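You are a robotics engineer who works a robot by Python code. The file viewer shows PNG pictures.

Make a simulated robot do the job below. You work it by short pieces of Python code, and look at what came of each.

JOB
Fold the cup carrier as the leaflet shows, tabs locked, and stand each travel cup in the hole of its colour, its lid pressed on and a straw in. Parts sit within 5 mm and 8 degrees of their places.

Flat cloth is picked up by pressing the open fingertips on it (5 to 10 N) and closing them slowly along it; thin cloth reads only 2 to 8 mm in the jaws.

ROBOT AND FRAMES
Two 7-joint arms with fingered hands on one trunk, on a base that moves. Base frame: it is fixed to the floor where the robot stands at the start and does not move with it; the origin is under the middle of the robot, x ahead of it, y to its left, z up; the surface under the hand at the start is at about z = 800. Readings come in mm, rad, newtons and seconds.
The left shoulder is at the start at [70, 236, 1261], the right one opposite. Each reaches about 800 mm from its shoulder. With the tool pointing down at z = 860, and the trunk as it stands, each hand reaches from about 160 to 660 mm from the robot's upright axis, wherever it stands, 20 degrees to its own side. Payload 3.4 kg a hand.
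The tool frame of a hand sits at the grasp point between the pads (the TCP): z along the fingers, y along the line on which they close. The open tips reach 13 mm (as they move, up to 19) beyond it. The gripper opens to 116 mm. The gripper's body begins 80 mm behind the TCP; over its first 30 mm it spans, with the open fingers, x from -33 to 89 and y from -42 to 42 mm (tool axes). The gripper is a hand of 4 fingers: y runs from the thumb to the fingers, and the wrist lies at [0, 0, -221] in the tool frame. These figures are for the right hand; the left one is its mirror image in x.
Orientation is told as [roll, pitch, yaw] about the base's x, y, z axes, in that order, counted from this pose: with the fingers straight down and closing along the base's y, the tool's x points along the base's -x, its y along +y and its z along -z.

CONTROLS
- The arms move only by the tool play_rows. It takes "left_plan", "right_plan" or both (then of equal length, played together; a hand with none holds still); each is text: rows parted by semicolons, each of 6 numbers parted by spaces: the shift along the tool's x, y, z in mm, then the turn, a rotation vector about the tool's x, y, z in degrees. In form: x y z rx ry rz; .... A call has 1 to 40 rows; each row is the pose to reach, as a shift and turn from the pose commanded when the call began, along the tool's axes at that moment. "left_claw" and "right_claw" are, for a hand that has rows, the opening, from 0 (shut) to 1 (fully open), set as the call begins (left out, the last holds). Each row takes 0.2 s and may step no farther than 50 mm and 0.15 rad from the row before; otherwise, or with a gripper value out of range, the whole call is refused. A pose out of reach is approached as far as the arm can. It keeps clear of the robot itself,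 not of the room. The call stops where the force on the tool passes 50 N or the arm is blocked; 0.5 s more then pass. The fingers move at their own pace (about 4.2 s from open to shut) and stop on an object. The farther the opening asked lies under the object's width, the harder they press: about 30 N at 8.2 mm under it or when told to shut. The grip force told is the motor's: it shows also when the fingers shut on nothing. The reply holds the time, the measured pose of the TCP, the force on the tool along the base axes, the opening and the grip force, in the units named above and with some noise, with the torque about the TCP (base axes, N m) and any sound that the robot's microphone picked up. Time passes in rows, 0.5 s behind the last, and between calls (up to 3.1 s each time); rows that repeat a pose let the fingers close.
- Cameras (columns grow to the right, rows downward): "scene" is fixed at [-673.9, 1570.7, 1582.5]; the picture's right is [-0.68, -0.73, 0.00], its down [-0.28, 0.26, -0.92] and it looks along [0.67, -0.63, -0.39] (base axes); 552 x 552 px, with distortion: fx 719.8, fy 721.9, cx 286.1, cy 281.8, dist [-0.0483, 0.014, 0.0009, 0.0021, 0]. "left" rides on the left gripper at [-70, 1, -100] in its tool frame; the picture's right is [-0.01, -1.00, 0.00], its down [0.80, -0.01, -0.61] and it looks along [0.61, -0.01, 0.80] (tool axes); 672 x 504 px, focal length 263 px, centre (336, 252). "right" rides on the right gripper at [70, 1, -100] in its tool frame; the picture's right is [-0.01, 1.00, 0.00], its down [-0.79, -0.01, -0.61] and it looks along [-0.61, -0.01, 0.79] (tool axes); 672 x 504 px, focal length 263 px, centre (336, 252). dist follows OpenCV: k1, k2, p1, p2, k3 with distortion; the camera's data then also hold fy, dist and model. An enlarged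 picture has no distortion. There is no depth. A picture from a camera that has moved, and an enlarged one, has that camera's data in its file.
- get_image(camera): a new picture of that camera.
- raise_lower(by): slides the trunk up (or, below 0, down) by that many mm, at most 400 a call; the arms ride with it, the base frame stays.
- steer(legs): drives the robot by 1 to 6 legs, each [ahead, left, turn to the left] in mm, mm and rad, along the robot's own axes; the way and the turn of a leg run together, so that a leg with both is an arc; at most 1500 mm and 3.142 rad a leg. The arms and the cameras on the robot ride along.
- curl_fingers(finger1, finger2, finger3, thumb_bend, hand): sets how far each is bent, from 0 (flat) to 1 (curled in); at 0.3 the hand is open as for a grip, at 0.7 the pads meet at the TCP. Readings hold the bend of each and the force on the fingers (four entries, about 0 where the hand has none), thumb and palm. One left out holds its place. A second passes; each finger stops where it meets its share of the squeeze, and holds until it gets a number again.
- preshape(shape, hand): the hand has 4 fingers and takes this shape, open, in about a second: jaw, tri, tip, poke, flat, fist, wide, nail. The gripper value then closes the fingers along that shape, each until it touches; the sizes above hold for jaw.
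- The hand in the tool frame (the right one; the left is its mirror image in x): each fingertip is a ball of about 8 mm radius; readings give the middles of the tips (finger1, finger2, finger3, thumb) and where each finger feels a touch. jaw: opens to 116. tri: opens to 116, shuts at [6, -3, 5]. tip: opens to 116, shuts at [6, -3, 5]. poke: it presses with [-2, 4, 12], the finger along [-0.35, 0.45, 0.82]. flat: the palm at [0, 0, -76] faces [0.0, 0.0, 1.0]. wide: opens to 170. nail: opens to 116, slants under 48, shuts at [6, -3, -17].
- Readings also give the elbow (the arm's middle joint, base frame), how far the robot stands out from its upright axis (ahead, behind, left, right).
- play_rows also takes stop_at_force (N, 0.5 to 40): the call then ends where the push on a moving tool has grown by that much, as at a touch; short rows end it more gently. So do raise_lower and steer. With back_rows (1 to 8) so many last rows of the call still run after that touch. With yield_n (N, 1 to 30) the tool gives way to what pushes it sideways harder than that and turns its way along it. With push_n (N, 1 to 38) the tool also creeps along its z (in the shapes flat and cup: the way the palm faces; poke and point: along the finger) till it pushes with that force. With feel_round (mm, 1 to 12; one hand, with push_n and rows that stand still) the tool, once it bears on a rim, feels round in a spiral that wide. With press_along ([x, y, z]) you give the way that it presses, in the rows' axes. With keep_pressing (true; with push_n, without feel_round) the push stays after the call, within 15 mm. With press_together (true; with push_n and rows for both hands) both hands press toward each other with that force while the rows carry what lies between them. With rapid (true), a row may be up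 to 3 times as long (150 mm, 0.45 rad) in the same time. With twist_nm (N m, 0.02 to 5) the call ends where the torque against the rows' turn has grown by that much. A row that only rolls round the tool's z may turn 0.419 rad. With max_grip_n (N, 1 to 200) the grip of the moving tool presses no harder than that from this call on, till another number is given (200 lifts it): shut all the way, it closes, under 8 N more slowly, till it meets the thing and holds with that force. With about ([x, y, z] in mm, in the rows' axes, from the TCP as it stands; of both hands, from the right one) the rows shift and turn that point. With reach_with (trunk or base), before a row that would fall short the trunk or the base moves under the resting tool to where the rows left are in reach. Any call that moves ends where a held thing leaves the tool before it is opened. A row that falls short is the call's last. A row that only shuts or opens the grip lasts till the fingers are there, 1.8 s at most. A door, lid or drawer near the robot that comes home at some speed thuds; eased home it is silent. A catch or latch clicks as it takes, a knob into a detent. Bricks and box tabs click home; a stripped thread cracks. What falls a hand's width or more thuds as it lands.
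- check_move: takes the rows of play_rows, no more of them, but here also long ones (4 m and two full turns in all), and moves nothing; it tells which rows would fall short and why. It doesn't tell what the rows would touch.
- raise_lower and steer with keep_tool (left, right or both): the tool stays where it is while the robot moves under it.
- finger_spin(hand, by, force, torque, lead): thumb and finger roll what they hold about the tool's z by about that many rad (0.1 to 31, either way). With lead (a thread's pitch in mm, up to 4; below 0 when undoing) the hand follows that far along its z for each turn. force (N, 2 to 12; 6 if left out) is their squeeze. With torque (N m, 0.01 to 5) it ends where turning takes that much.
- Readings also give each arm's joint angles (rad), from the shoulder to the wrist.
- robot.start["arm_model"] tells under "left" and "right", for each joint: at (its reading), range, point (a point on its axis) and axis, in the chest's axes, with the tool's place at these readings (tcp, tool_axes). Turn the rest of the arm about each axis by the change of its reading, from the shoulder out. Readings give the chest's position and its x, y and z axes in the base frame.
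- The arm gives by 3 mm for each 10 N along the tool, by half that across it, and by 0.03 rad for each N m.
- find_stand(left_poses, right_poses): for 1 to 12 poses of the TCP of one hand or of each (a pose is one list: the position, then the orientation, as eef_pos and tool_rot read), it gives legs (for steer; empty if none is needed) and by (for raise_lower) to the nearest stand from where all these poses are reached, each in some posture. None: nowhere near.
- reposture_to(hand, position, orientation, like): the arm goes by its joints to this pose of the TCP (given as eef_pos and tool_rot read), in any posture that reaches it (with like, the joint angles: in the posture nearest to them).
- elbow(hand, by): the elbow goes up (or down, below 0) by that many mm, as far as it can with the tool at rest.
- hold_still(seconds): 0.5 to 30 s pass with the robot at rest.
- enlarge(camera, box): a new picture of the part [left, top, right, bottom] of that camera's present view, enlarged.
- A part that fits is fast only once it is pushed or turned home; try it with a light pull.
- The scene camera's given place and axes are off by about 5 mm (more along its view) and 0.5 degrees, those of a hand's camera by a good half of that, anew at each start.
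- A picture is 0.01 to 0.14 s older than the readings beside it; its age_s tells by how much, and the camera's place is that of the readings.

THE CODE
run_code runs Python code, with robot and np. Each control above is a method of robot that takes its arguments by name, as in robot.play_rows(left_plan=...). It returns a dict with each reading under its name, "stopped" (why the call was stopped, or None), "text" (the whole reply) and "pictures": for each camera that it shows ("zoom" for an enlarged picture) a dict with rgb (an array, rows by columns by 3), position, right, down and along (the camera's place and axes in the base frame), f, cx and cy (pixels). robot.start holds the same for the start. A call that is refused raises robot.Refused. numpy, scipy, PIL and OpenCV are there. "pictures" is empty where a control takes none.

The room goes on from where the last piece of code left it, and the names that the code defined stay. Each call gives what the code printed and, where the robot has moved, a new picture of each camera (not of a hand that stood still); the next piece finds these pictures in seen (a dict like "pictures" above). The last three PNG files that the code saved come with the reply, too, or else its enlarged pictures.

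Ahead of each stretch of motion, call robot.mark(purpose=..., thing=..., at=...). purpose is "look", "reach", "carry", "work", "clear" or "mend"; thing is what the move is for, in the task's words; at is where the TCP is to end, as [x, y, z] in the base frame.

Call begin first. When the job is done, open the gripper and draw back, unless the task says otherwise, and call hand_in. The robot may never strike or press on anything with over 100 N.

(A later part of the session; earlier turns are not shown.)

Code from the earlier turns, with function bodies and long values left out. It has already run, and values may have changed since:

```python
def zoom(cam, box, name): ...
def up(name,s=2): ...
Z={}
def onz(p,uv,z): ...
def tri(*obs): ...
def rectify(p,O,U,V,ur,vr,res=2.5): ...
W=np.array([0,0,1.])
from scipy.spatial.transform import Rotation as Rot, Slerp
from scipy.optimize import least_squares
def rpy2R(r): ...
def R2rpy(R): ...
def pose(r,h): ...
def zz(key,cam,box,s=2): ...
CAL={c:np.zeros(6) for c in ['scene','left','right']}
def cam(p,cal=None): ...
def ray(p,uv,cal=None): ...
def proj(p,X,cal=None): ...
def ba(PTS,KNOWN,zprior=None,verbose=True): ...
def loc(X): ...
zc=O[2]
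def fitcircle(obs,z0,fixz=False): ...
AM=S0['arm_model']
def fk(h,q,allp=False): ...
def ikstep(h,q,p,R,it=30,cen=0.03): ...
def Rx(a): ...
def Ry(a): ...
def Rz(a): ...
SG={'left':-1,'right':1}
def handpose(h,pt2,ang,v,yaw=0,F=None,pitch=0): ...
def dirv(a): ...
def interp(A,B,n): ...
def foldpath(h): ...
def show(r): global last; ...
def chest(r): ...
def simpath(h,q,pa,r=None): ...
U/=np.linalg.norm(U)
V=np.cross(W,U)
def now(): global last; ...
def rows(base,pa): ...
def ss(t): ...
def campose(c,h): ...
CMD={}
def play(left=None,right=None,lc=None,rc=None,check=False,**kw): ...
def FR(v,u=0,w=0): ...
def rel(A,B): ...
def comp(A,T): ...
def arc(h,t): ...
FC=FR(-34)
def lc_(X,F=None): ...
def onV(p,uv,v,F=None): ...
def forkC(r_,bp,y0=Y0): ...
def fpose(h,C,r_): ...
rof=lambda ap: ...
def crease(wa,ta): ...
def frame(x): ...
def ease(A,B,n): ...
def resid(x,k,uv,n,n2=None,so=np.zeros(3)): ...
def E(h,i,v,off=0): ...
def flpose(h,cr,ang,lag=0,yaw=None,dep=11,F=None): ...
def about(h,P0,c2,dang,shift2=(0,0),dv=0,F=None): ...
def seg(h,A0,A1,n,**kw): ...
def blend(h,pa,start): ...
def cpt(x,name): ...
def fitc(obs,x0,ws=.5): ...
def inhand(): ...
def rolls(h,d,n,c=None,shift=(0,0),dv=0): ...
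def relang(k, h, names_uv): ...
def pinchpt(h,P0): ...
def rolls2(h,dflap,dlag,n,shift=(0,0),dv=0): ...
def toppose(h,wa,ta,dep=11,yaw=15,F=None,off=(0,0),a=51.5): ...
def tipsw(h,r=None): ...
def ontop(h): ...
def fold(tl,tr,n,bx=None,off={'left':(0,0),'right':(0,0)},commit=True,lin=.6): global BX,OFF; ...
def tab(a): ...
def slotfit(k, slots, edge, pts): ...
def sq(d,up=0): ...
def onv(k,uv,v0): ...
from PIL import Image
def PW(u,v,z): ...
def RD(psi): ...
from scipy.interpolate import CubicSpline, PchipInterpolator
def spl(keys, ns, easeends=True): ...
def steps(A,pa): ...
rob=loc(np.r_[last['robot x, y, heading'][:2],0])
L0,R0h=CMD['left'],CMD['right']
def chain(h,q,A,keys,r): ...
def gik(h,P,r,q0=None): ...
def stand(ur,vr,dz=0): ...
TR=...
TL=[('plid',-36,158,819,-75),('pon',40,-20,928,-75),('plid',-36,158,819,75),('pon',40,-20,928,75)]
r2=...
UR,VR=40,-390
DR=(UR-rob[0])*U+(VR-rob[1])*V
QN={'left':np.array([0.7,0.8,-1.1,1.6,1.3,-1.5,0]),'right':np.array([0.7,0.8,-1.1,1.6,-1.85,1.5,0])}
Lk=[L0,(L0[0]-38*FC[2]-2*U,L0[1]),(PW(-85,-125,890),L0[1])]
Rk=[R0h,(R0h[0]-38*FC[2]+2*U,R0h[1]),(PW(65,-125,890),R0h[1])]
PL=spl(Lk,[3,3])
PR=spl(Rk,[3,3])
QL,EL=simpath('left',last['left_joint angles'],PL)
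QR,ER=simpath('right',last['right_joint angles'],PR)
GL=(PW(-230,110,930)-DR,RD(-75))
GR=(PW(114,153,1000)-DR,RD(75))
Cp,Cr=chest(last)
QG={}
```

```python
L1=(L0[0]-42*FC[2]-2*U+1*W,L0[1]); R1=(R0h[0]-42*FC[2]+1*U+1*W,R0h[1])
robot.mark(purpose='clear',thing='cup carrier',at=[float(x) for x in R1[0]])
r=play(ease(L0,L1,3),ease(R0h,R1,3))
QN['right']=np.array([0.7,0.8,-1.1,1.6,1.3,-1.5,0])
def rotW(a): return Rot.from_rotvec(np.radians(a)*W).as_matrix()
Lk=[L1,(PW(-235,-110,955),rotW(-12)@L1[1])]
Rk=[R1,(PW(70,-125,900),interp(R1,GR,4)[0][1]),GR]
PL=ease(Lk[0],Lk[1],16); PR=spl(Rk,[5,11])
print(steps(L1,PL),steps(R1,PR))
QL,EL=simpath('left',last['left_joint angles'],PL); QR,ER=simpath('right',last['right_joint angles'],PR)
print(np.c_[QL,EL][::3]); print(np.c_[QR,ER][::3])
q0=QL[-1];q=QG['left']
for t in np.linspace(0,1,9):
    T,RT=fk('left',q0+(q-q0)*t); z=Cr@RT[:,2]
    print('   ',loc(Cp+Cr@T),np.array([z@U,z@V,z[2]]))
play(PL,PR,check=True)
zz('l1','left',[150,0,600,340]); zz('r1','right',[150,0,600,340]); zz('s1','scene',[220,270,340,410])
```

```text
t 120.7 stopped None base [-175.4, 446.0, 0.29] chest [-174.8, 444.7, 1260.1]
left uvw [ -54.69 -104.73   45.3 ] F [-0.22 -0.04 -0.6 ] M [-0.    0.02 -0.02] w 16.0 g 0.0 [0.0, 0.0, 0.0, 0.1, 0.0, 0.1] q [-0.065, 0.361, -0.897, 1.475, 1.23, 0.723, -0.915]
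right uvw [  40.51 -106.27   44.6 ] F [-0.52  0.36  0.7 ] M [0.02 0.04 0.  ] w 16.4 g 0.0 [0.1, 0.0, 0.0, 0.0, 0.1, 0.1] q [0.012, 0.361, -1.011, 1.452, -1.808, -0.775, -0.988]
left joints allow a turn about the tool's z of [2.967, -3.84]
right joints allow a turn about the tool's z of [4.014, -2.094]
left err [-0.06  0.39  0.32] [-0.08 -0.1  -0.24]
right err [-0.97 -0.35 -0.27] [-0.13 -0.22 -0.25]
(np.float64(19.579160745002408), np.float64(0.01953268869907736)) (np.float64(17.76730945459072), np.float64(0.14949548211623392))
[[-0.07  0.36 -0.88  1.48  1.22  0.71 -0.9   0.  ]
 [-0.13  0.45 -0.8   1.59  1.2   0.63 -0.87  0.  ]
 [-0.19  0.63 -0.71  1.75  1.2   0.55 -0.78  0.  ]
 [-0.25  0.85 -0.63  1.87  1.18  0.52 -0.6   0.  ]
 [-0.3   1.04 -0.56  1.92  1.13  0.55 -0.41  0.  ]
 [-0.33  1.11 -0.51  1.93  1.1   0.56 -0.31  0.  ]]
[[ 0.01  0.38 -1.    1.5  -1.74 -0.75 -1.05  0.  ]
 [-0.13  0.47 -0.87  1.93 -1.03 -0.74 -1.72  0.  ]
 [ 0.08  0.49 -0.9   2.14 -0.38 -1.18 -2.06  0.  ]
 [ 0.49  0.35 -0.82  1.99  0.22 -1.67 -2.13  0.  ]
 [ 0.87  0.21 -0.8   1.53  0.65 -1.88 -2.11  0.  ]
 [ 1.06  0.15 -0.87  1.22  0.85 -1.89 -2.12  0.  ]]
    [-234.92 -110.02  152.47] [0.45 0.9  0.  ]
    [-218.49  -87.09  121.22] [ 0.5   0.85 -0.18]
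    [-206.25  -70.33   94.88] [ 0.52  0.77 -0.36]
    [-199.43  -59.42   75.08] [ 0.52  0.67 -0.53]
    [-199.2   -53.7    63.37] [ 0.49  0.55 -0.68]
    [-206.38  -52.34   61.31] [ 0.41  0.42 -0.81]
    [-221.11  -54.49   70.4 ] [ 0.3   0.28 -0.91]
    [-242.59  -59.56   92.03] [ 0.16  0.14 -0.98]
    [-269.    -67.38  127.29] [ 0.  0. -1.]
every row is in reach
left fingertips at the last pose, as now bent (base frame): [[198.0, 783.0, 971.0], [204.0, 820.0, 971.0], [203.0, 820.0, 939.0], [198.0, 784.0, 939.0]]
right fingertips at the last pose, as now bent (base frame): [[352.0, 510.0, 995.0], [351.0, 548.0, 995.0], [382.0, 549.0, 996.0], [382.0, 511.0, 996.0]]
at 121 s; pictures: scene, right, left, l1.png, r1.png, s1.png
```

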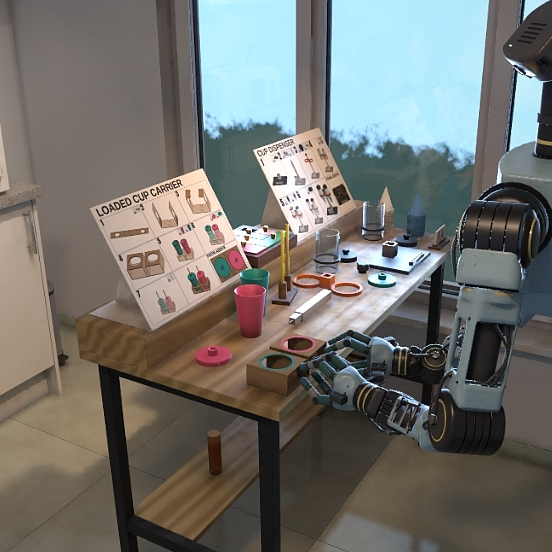

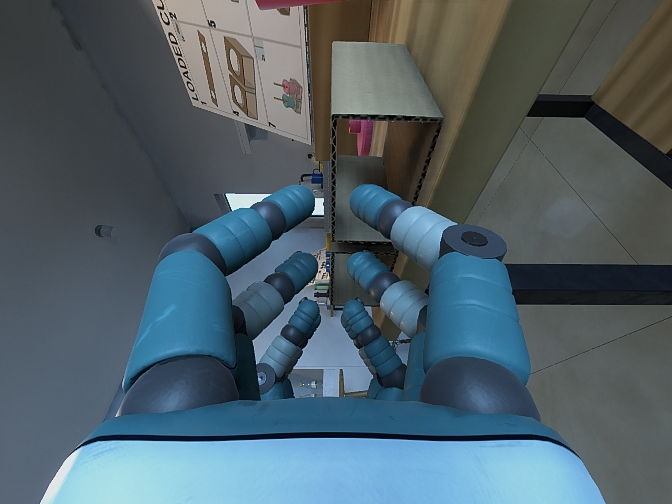

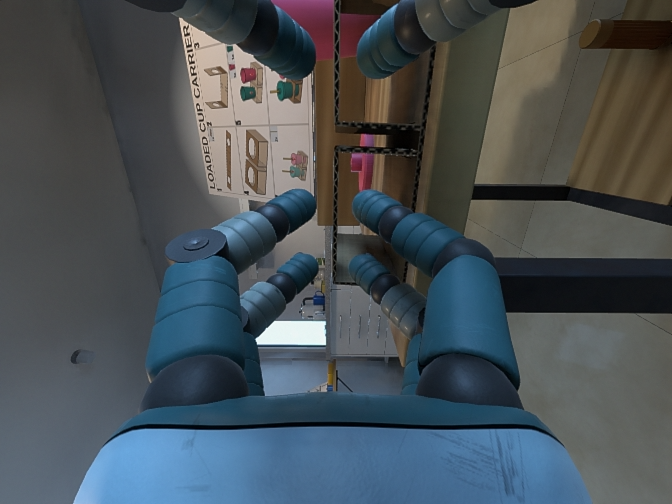

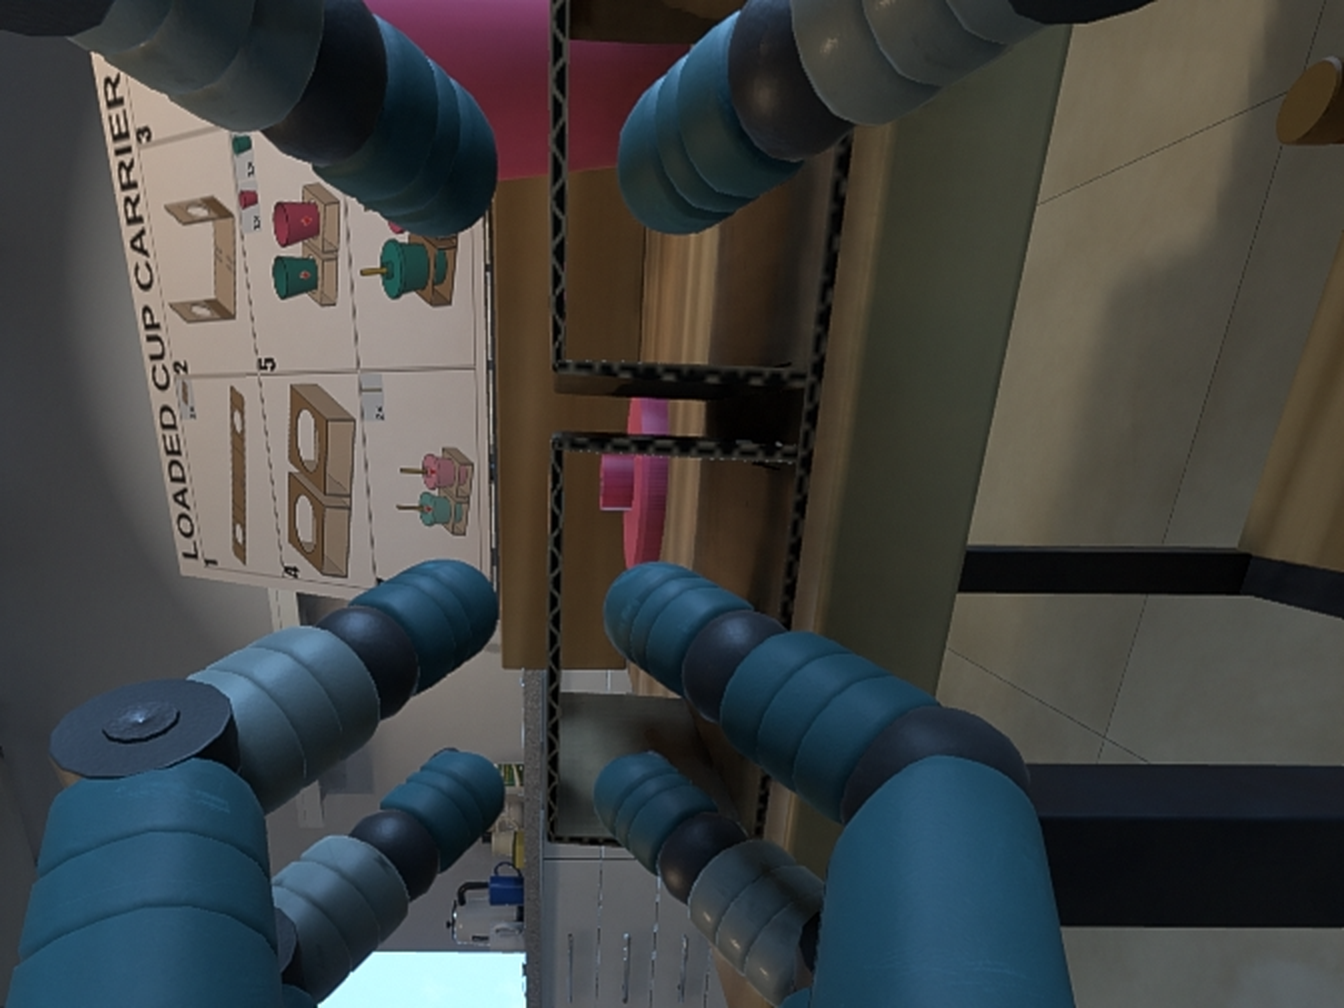

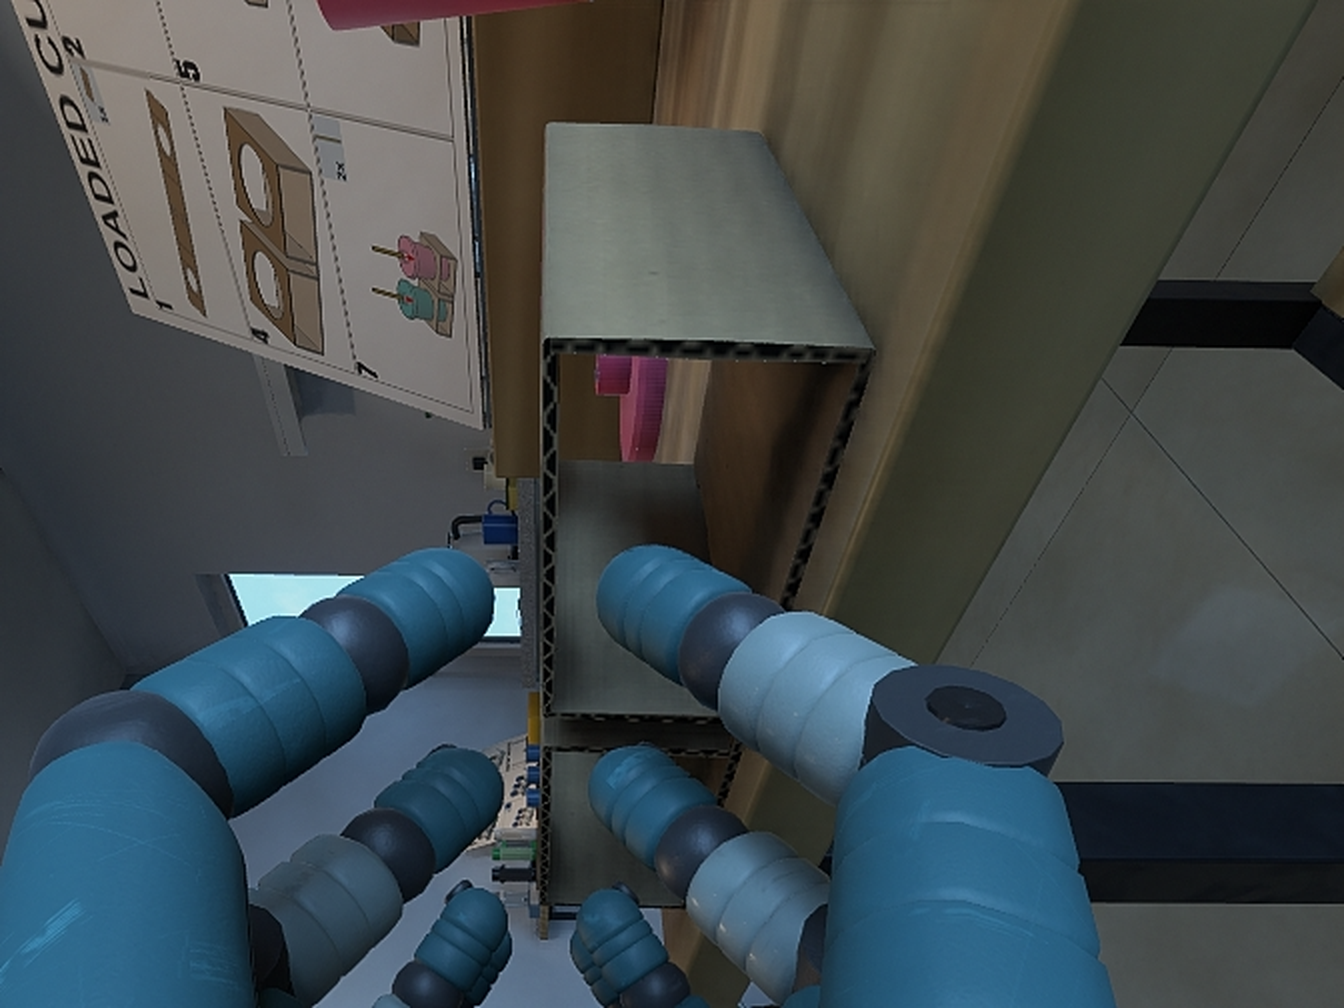

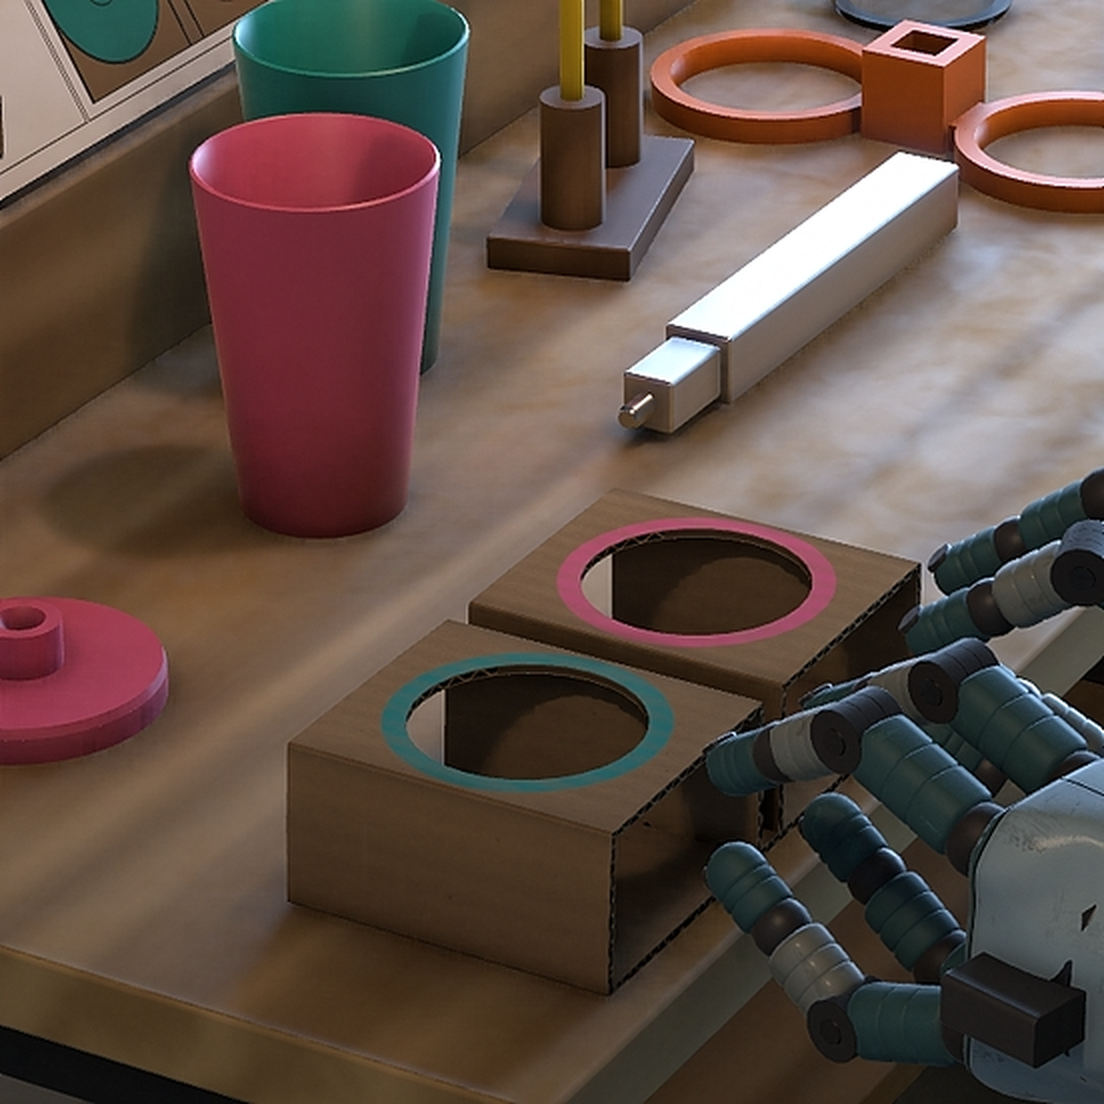

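```python
Z['sCups']=Z['s1']
robot.mark(purpose='reach',thing='pink travel cup',at=[float(x) for x in PW(114,153,900)])
r=play(PL,PR,lc=96,rc=100)
zz('r1','right',[136,0,536,300]); zz('s1','scene',[0,0,552,552])
```

```text
t 125.1 stopped None base [-175.4, 446.0, 0.29] chest [-173.9, 445.5, 1259.1]
left uvw [-235.79 -109.71  152.1 ] F [0.34 1.15 0.  ] M [0.01 0.01 0.01] w 96.6 g 0.1 [0.0, 0.0, 0.1, 0.0, 0.0, 0.1] q [-0.187, 1.213, -0.719, 1.958, 1.26, 0.656, -0.415]
right uvw [ 73.25 -23.36 197.  ] F [-0.44 -0.08 -0.2 ] M [-0.02  0.02 -0.01] w 99.9 g 0.0 [0.0, 0.1, 0.0, 0.0, 0.1, 0.1] q [0.922, 0.014, -0.588, 1.244, 0.518, -2.016, -2.265]
left joints allow a turn about the tool's z of [4.363, -3.316]
right joints allow a turn about the tool's z of [5.236, -0.873]
left err [-0.79  0.29 -0.2 ] [-0.33  0.1   0.19]
right err [-1.73  1.02 -0.3 ] [ 0.01 -0.18 -0.2 ]
at 125 s; pictures: scene, right, left, r1.png, s1.png
```

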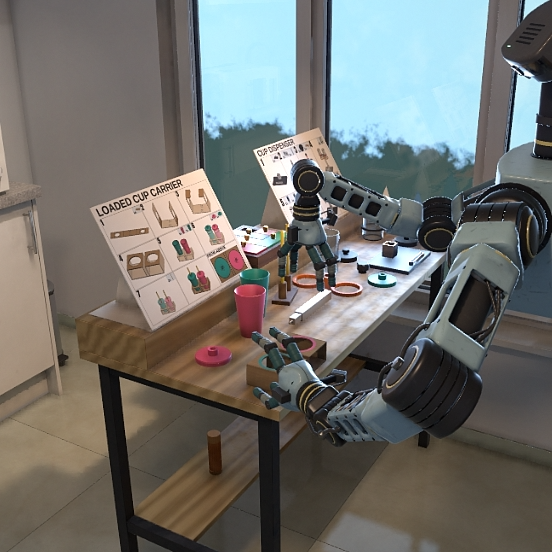

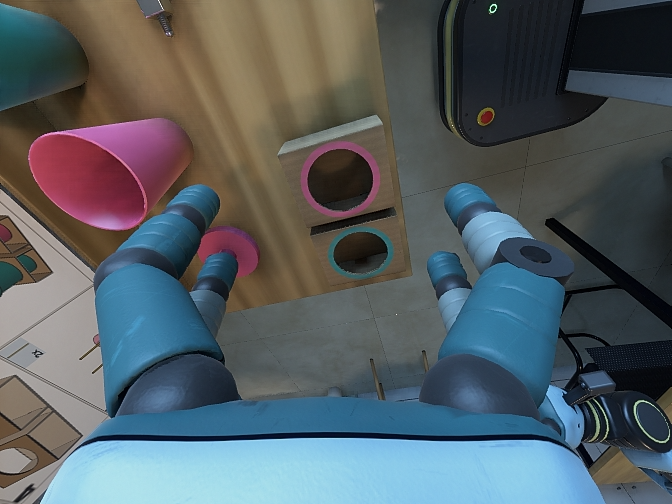

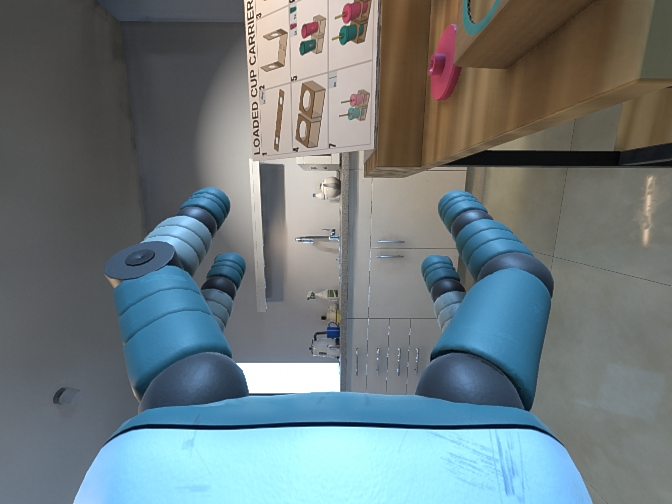

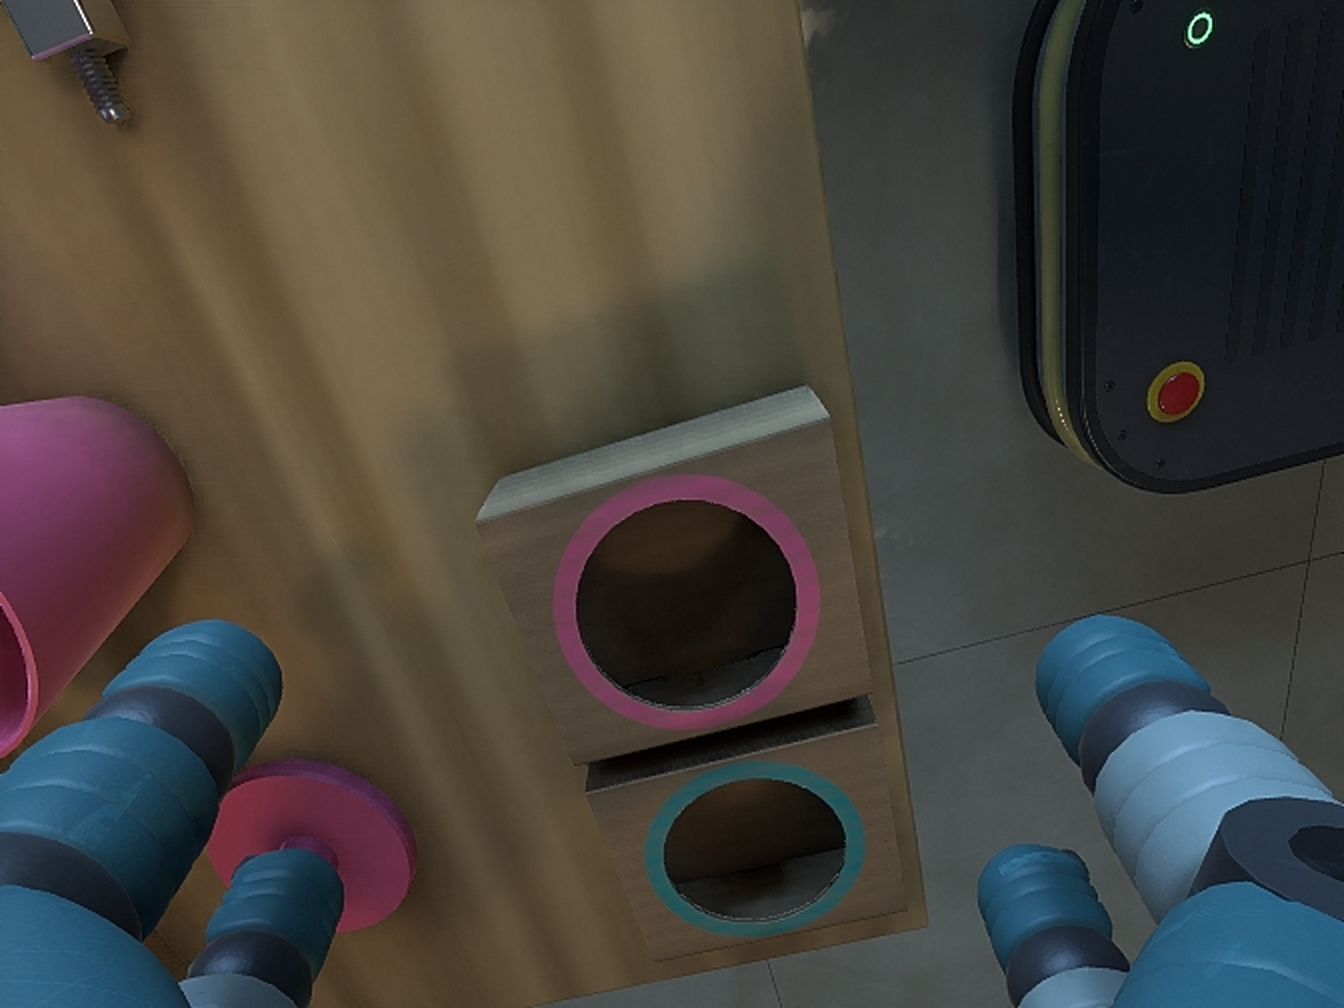

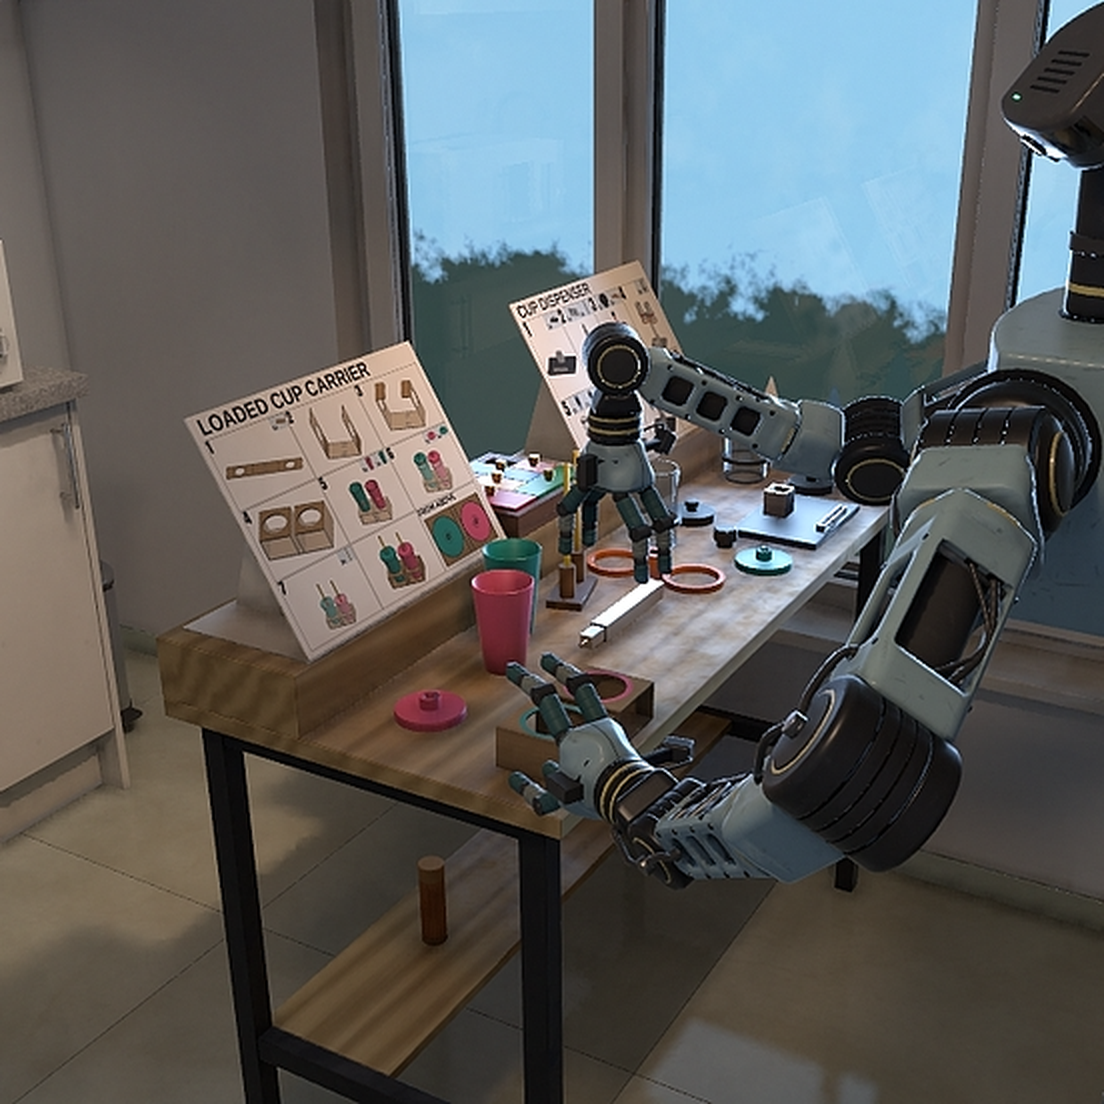

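```python
import cv2
from scipy.ndimage import map_coordinates, gaussian_filter
Z['rHoles']=Z['r1']
zz('rPc','right',[0,90,280,300])
def circ(c,r,t,n=None):
    if n is None: a,b=U,V
    else:
        a=np.cross(V,n);a/=np.linalg.norm(a);b=np.cross(n,a)
    return c+r*(np.cos(t)[:,None]*a+np.sin(t)[:,None]*b)
def edges(k,c,r,win=3.0,chan=None,sign=0,n=72,arc=None,nrm=None,minq=0.35):
    """edge points (x2 px) near a 3D circle; searched radially +-win mm. chan: weights on rgb; sign: +1 chan rises outward"""
    p=Z[k]; s=p['s']; im=gaussian_filter(p['rgb'].astype(float),(0.8,0.8,0))
    t=np.linspace(0,2*np.pi,n,endpoint=False) if arc is None else np.radians(np.linspace(arc[0],arc[1],n))
    dr=np.linspace(-win,win,61); UV=np.stack([proj(k,circ(c,r+d,t,nrm)) for d in dr],1)
    out=[];st=[]
    for i in range(len(t)):
        uv=UV[i]/s-0.5
        if uv.min()<1 or uv[:,0].max()>im.shape[1]-2 or uv[:,1].max()>im.shape[0]-2: continue
        val=np.stack([map_coordinates(im[...,j],[uv[:,1],uv[:,0]],order=3,prefilter=False) for j in range(3)],1)
        g=np.gradient(val,axis=0)/np.linalg.norm(uv[1]-uv[0])
        sc=np.linalg.norm(g,axis=1) if chan is None else (sign*(g@np.array(chan)) if sign else np.abs(g@np.array(chan)))
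        j=np.argmax(sc)
        if 1<j<59: out.append((k,UV[i,j]));st.append(sc[j])
    st=np.array(st); return [o for o,x in zip(out,st) if x>minq*np.median(st)]
def rfit(obs,c,r,fixz=False,fixr=False):
    rays=[ray(k,uv) for k,uv in obs]; Os=np.array([a for a,b in rays]); Ds=np.array([b for a,b in rays])
    def f(x):
        z=c[2] if fixz else x[2]; rr=r if fixr else x[3]
        q=Os+Ds*((z-Os[:,2])/Ds[:,2])[:,None]; e=q-np.r_[x[:2],z]; L=np.linalg.norm(e,axis=1); n=e/L[:,None]
        m=np.cross(np.cross(W,n),Ds); m/=np.linalg.norm(m,axis=1)[:,None]
        return np.r_[(L-rr)*np.abs((m*n).sum(1)),(x[2]-c[2])*1e-3,(x[3]-r)*1e-3]
    s=least_squares(f,np.r_[c,r],loss='cauchy',f_scale=0.3)
    return s.x[:3],s.x[3],np.median(np.abs(s.fun[:-2]))
def draw(k,obs=(),circs=(),pts=(),name=None):
    p=Z[k]; im=cv2.resize(p['rgb'],None,fx=p['s'],fy=p['s'],interpolation=cv2.INTER_CUBIC).copy()
    for kk,uv in obs:
        if kk==k: cv2.circle(im,(int(uv[0]),int(uv[1])),2,(255,255,0),-1)
    for c,r in circs:
        cv2.polylines(im,[np.int32(proj(k,circ(c,r,np.linspace(0,2*np.pi,90)))*16-8)],True,(0,255,0),1,cv2.LINE_AA,4)
    for X in pts:
        uv=proj(k,X); cv2.drawMarker(im,(int(uv[0]),int(uv[1])),(255,0,0),cv2.MARKER_CROSS,14,1)
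    Image.fromarray(im).save((name or k)+'.png')
PINK=(1,-1,0); TEAL=(-1,1,0)
res={}
for nm,c0,ch in (('phole',PW(40,-21,849),PINK),('thole',PW(-55,-21,849),TEAL)):
    for k in ('rHoles','sCups'):
        c=c0;r_=39.3
        for it in range(2):
            ob=edges(k,c,r_,3.5,ch,-1); c,r_,e=rfit(ob,c,r_,fixz=True)
        res[nm,k]=ob; print(nm,k,loc(c),r_,e,len(ob))
    c,r_,e=rfit(res[nm,'rHoles']+res[nm,'sCups'],c,r_); print(' both',loc(c),c,r_,e)
    ob=edges('rHoles',c,32.7,3,ch,1); print(' inner',rfit(ob,c,32.7,fixz=True))
for k in ('rPc','sCups'):
    c=PW(114,153,916);r_=37.5
    ob=edges(k,c,r_,8,None,0); res['pc',k]=ob; draw(k,ob,[(c,r_),(PW(114,153,800),26),(PW(210,200,916),37.5)])
```

```text
phole rHoles [ 43.21 -23.53  46.3 ] 39.145090631869046 0.1020241713753928 72
phole sCups [ 40.13 -21.28  46.3 ] 39.52750992827054 0.09907728473653435 72
 both [ 41.43 -20.71  45.56] [360.19 562.76 848.26] 39.57961988206842 0.27142487911340063
 inner (array([357.95, 560.59, 848.26]), np.float64(32.62023405332757), np.float64(0.05065550317835643))
thole rHoles [-50.45 -24.38  46.3 ] 39.14651956753357 0.04846048460648404 72
thole sCups [-54.39 -21.95  46.3 ] 39.25263519330895 0.0660291281774544 72
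 both [-52.56 -20.95  45.14] [333.22 652.8  847.84] 39.31293883135539 0.22982046285100066
 inner (array([330.35, 650.7 , 847.84]), np.float64(32.73186742799469), np.float64(0.06205630885907072))
at 125 s; pictures: rPc.png, sCups.png
```

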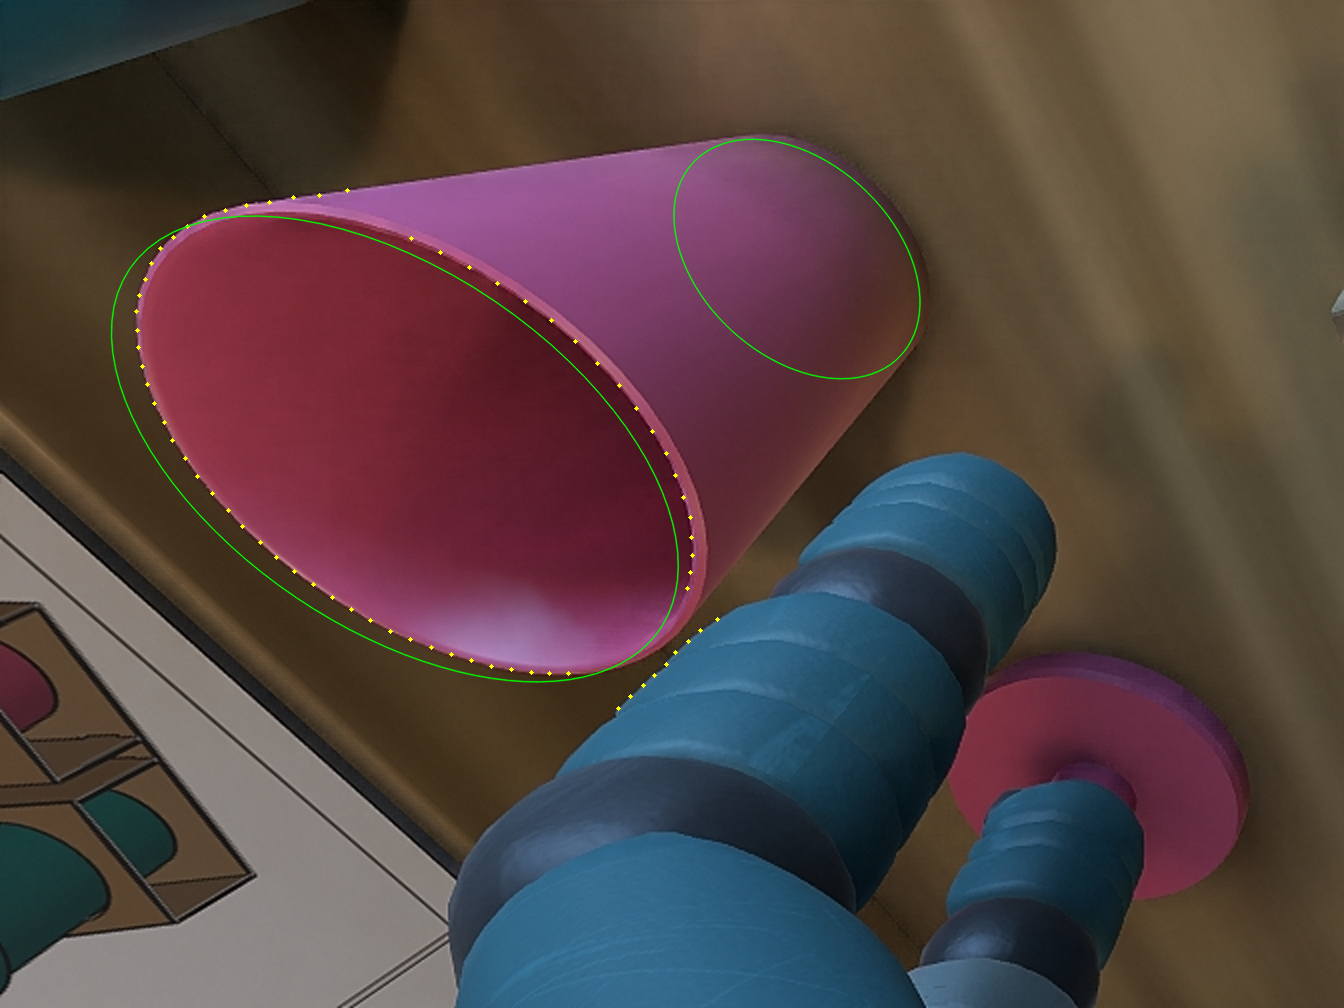

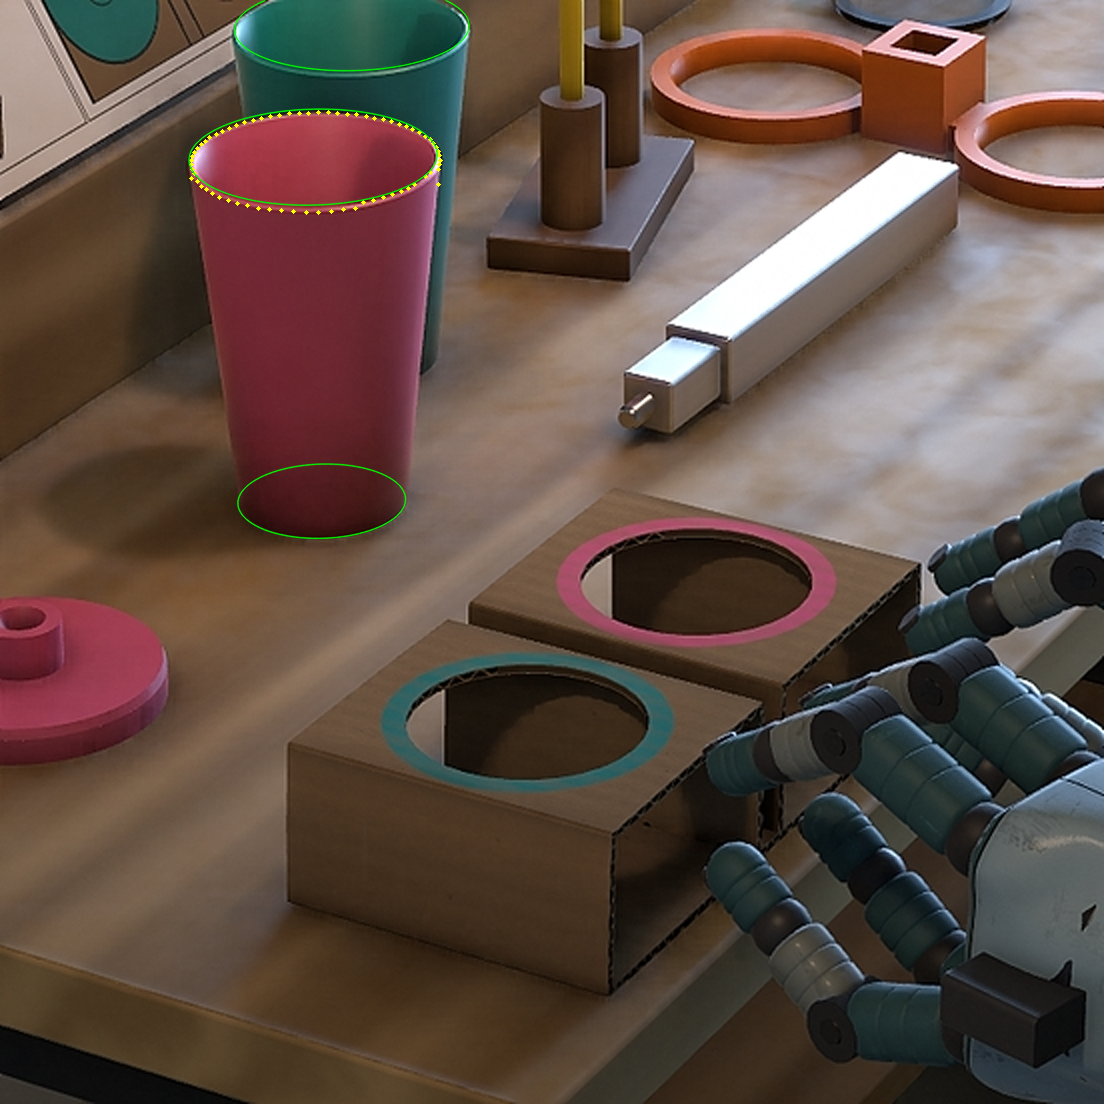

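```python
print(CAL)
Ps=[];Rs=[]
for i in range(8):
    g=robot.get_image(camera='right'); p=g['pictures']['right']; Ps.append(p['position']); Rs.append(np.stack([p['right'],p['down'],p['along']],1))
print([k for k in g], g.get('time_s'))
Ps=np.array(Ps); Rm=Rot.from_matrix(Rs).mean()
print(loc(Ps)); print(np.degrees((Rot.from_matrix(Rs)*Rm.inv()).as_rotvec()))
p=Z['rHoles']; print(loc(p['position']),np.degrees((Rot.from_matrix(np.stack([p['right'],p['down'],p['along']],1))*Rm.inv()).as_rotvec()))
pc,Rc_=CMD['right']; print(Rc_.T@(Ps.mean(0)-pc), (Rc_.T@Rm.as_matrix()).round(4).tolist())
```

```text
{'scene': array([-3.08, -3.09,  6.97,  0.61,  0.24,  0.34]), 'left': array([ 1.33, -2.18, -6.48, -0.25, -0.01, -0.07]), 'right': array([ 3.09, -0.13, -2.01,  0.07,  0.23, -0.35])}
['stopped', 'text', 'taken', 'pictures'] None
[[142.65 -42.92 294.7 ]
 [142.65 -42.92 294.7 ]
 [142.65 -42.92 294.7 ]
 [142.65 -42.92 294.7 ]
 [142.65 -42.92 294.7 ]
 [142.65 -42.92 294.7 ]
 [142.65 -42.92 294.7 ]
 [142.65 -42.92 294.7 ]]
[[0. 0. 0.]
 [0. 0. 0.]
 [0. 0. 0.]
 [0. 0. 0.]
 [0. 0. 0.]
 [0. 0. 0.]
 [0. 0. 0.]
 [0. 0. 0.]]
[142.65 -42.92 294.7 ] [0. 0. 0.]
[ 70.16   0.39 -97.4 ] [[-0.0091, -0.7975, -0.6033], [1.0, -0.0072, -0.0056], [0.0001, -0.6033, 0.7975]]
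at 125 s; pictures: none, as the robot has not moved
```

```python
MNT={}
for h in SG:
    for rr in (robot.start,last):
        p,R=pose(rr,h); c=rr['pictures'][h]
        m=(R.T@(c['position']-p),R.T@np.stack([c['right'],c['down'],c['along']],1)); print(h,m[0],np.degrees(Rot.from_matrix(m[1]).as_rotvec()))
    MNT[h]=m
def zc(key,h,box):
    p=zz(key,h,box); g=robot.get_image(camera=h)['pictures'][h]
    Rg=np.stack([g['right'],g['down'],g['along']],1); Rz_=np.stack([p['right'],p['down'],p['along']],1)
    T,R=CMD[h]; Rn=R@MNT[h][1]@Rg.T@Rz_
    p['raw']=(p['position'],Rz_); p['position']=T+R@MNT[h][0]; p['right'],p['down'],p['along']=Rn.T; p['tool']=(T.copy(),R.copy())
    d=p['raw'][0]-p['position']; w=np.degrees(Rot.from_matrix(Rz_@Rn.T).as_rotvec())
    print(key,'reading-cmd',np.array([d@U,d@V,d[2]]),np.array([w@U,w@V,w[2]]))
    return p
def drawtips(k,h):
    p=Z[k]; im=cv2.resize(p['rgb'],None,fx=2,fy=2,interpolation=cv2.INTER_CUBIC).copy(); T,R=p['tool']
    for t in last[h+'_fingertips']:
        t=np.array(t); t[0]=19*np.sign(t[0]); X=T+R@t; o=cam(k)[1]; n=(X-o)/np.linalg.norm(X-o)
        cv2.polylines(im,[np.int32(proj(k,circ(X,8,np.linspace(0,6.3,60),n))*16-8)],True,(0,255,0),1,cv2.LINE_AA,4)
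    Image.fromarray(im).save(k+'.png')
zc('r1','right',[160,130,512,380]); zc('l1','left',[160,130,512,380]); drawtips('r1','right'); drawtips('l1','left')
print(last['left_fingertips'],last['right_fingertips'])
```

```text
left [-71.     0.5  -98.87] [-29.08  29.51 -87.03]
Traceback (most recent call last):
  File "code93", line 4, in <module>
    p,R=pose(rr,h); c=rr['pictures'][h]
                      ~~~~~~~~~~~~~~^^^
KeyError: 'left'
at 125 s; pictures: none, as the robot has not moved
```

```python
for h in SG:
    for rr in (robot.start,last):
        if h not in rr['pictures']: continue
        p,R=pose(rr,h); c=rr['pictures'][h]
        m=(R.T@(c['position']-p),R.T@np.stack([c['right'],c['down'],c['along']],1)); print(h,m[0],m[1].round(4).tolist())
    p,R=CMD[h]; c=seen[h]; print(h,'seen',R.T@(c['position']-p),(R.T@np.stack([c['right'],c['down'],c['along']],1)).round(4).tolist())
    c=robot.get_image(camera=h)['pictures'][h]; print(h,'now',R.T@(c['position']-p),(R.T@np.stack([c['right'],c['down'],c['along']],1)).round(4).tolist())
print(robot.start['text'][:3000])
```

```text
left [-71.     0.5  -98.87] [[-0.0101, 0.7947, 0.6069], [-1.0, -0.0071, -0.0074], [-0.0015, -0.6069, 0.7947]]
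left seen [-68.89   0.16 -99.65] [[-0.0098, 0.7929, 0.6093], [-1.0, -0.0046, -0.0101], [-0.0052, -0.6093, 0.7929]]
left now [-68.89   0.16 -99.65] [[-0.0098, 0.7929, 0.6093], [-1.0, -0.0046, -0.0101], [-0.0052, -0.6093, 0.7929]]
right [ 68.59  -0.66 -97.56] [[-0.0078, -0.7932, -0.609], [1.0, -0.0072, -0.0033], [-0.0019, -0.6091, 0.7932]]
right seen [ 70.16   0.39 -97.4 ] [[-0.0091, -0.7975, -0.6033], [1.0, -0.0073, -0.0056], [0.0001, -0.6033, 0.7975]]
right now [ 70.16   0.39 -97.4 ] [[-0.0091, -0.7975, -0.6033], [1.0, -0.0073, -0.0056], [0.0001, -0.6033, 0.7975]]
time_s: 0.0
left_eef_pos: [389.6, 417.2, 1159.0]
left_tool_rot: [0.0, 0.001, 0.0]
left_ft_force: [-0.5, 0.2, 0.6]
left_moment: [0.0, 0.0, 0.02]
left_width: 115.6
left_finger_force: 0.1
left_shape: jaw
left_bend: [0.3, 0.3, 0.3, 0.3]
left_finger forces: [0.0, 0.1, 0.1, 0.0, 0.0, 0.1]
left_fingertips: [[-18.9, 66.2, 5.3], [19.3, 66.4, 4.8], [19.3, -66.5, 5.3], [-19.7, -65.9, 4.9]]
left_joint angles: [0.958, 1.436, -0.525, 1.901, -1.503, 2.009, -1.133]
left_elbow: [125.5, 505.2, 1252.6]
right_eef_pos: [471.3, 56.6, 1162.3]
right_tool_rot: [-0.002, 0.002, -0.001]
right_ft_force: [-0.4, -0.1, -0.6]
right_moment: [-0.01, -0.01, -0.02]
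right_width: 116.0
right_finger_force: 0.0
right_shape: jaw
right_bend: [0.3, 0.3, 0.3, 0.3]
right_finger forces: [0.1, 0.1, 0.1, 0.0, 0.1, 0.0]
right_fingertips: [[18.4, 66.1, 5.0], [-18.8, 66.1, 4.3], [-18.8, -66.6, 5.2], [19.3, -65.9, 5.6]]
right_joint angles: [1.522, -0.063, -1.073, 1.204, 1.325, -2.014, -0.372]
right_elbow: [344.8, -193.9, 1261.9]
trunk travel left (down, up): [-767.0, 173.0]
robot x, y, heading: [2.0, 1.2, 0.001]
stands out: [518.0, 263.0, 572.0, 294.0]
chest position: [2.5, 1.9, 1260.2]
chest axes: [[1.0, 0.0, -0.0026], [0.0, 1.0, -0.0018], [0.0026, 0.0018, 1.0]]
at 125 s; pictures: none, as the robot has not moved
```

```python
def ortho(M): return Rot.from_matrix(np.array(M)).as_matrix()
MNT={'left':(np.array([-70,1,-100.]),ortho([[-0.010,0.7955,0.606],[-1,-0.007,-0.008],[-0.002,-0.606,0.7955]])),
     'right':(np.array([70,1,-100.]),ortho([[-0.0088,-0.7942,-0.6076],[1,-0.0072,-0.0052],[-0.0003,-0.6076,0.7942]]))}
def zc(key,h,box):
    p=zz(key,h,box); g=robot.get_image(camera=h)['pictures'][h]
    Rg=np.stack([g['right'],g['down'],g['along']],1); Rz_=np.stack([p['right'],p['down'],p['along']],1)
    T,R=CMD[h]; Rn=R@MNT[h][1]@Rg.T@Rz_
    p['raw']=(p['position'],Rz_); p['sub']=Rg.T@Rz_; p['position']=T+R@MNT[h][0]; p['right'],p['down'],p['along']=Rn.T; p['tool']=(T.copy(),R.copy())
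    d=p['raw'][0]-p['position']; w=np.degrees(Rot.from_matrix(Rz_@Rn.T).as_rotvec())
    print(key,'reading-cmd',np.array([d@U,d@V,d[2]]),np.array([w@U,w@V,w[2]]),'sub',np.degrees(Rot.from_matrix(p['sub']).as_rotvec()))
    return p
def drawtips(k,h):
    p=Z[k]; im=cv2.resize(p['rgb'],None,fx=2,fy=2,interpolation=cv2.INTER_CUBIC).copy(); T,R=p['tool']
    for t in last[h+'_fingertips']:
        t=np.array(t); t[0]=19*np.sign(t[0]); X=T+R@t; o=cam(k)[1]; n=(X-o)/np.linalg.norm(X-o)
        cv2.polylines(im,[np.int32(proj(k,circ(X,8,np.linspace(0,6.3,60),n))*16-8)],True,(0,255,0),1,cv2.LINE_AA,4)
    Image.fromarray(im).save(k+'.png')
zc('r1','right',[160,130,512,380]); zc('l1','left',[160,130,512,380]); drawtips('r1','right'); drawtips('l1','left')
print(last['left_fingertips'],last['right_fingertips'])
```

```text
r1 reading-cmd [ 0.32  0.55 -2.6 ] [-0.06 -0.31 -0.02] sub [ 0.  0. -0.]
l1 reading-cmd [-0.84  0.81 -0.83] [-0.15  0.1   0.24] sub [-0.  0. -0.]
[[-18.6, 56.5, 5.7], [18.4, 56.0, 4.9], [18.9, -56.0, 4.2], [-17.6, -56.3, 4.5]] [[19.1, 58.4, 4.7], [-18.7, 58.1, 5.4], [-19.6, -58.5, 5.4], [18.5, -57.8, 5.0]]
at 125 s; pictures: r1.png, l1.png
```

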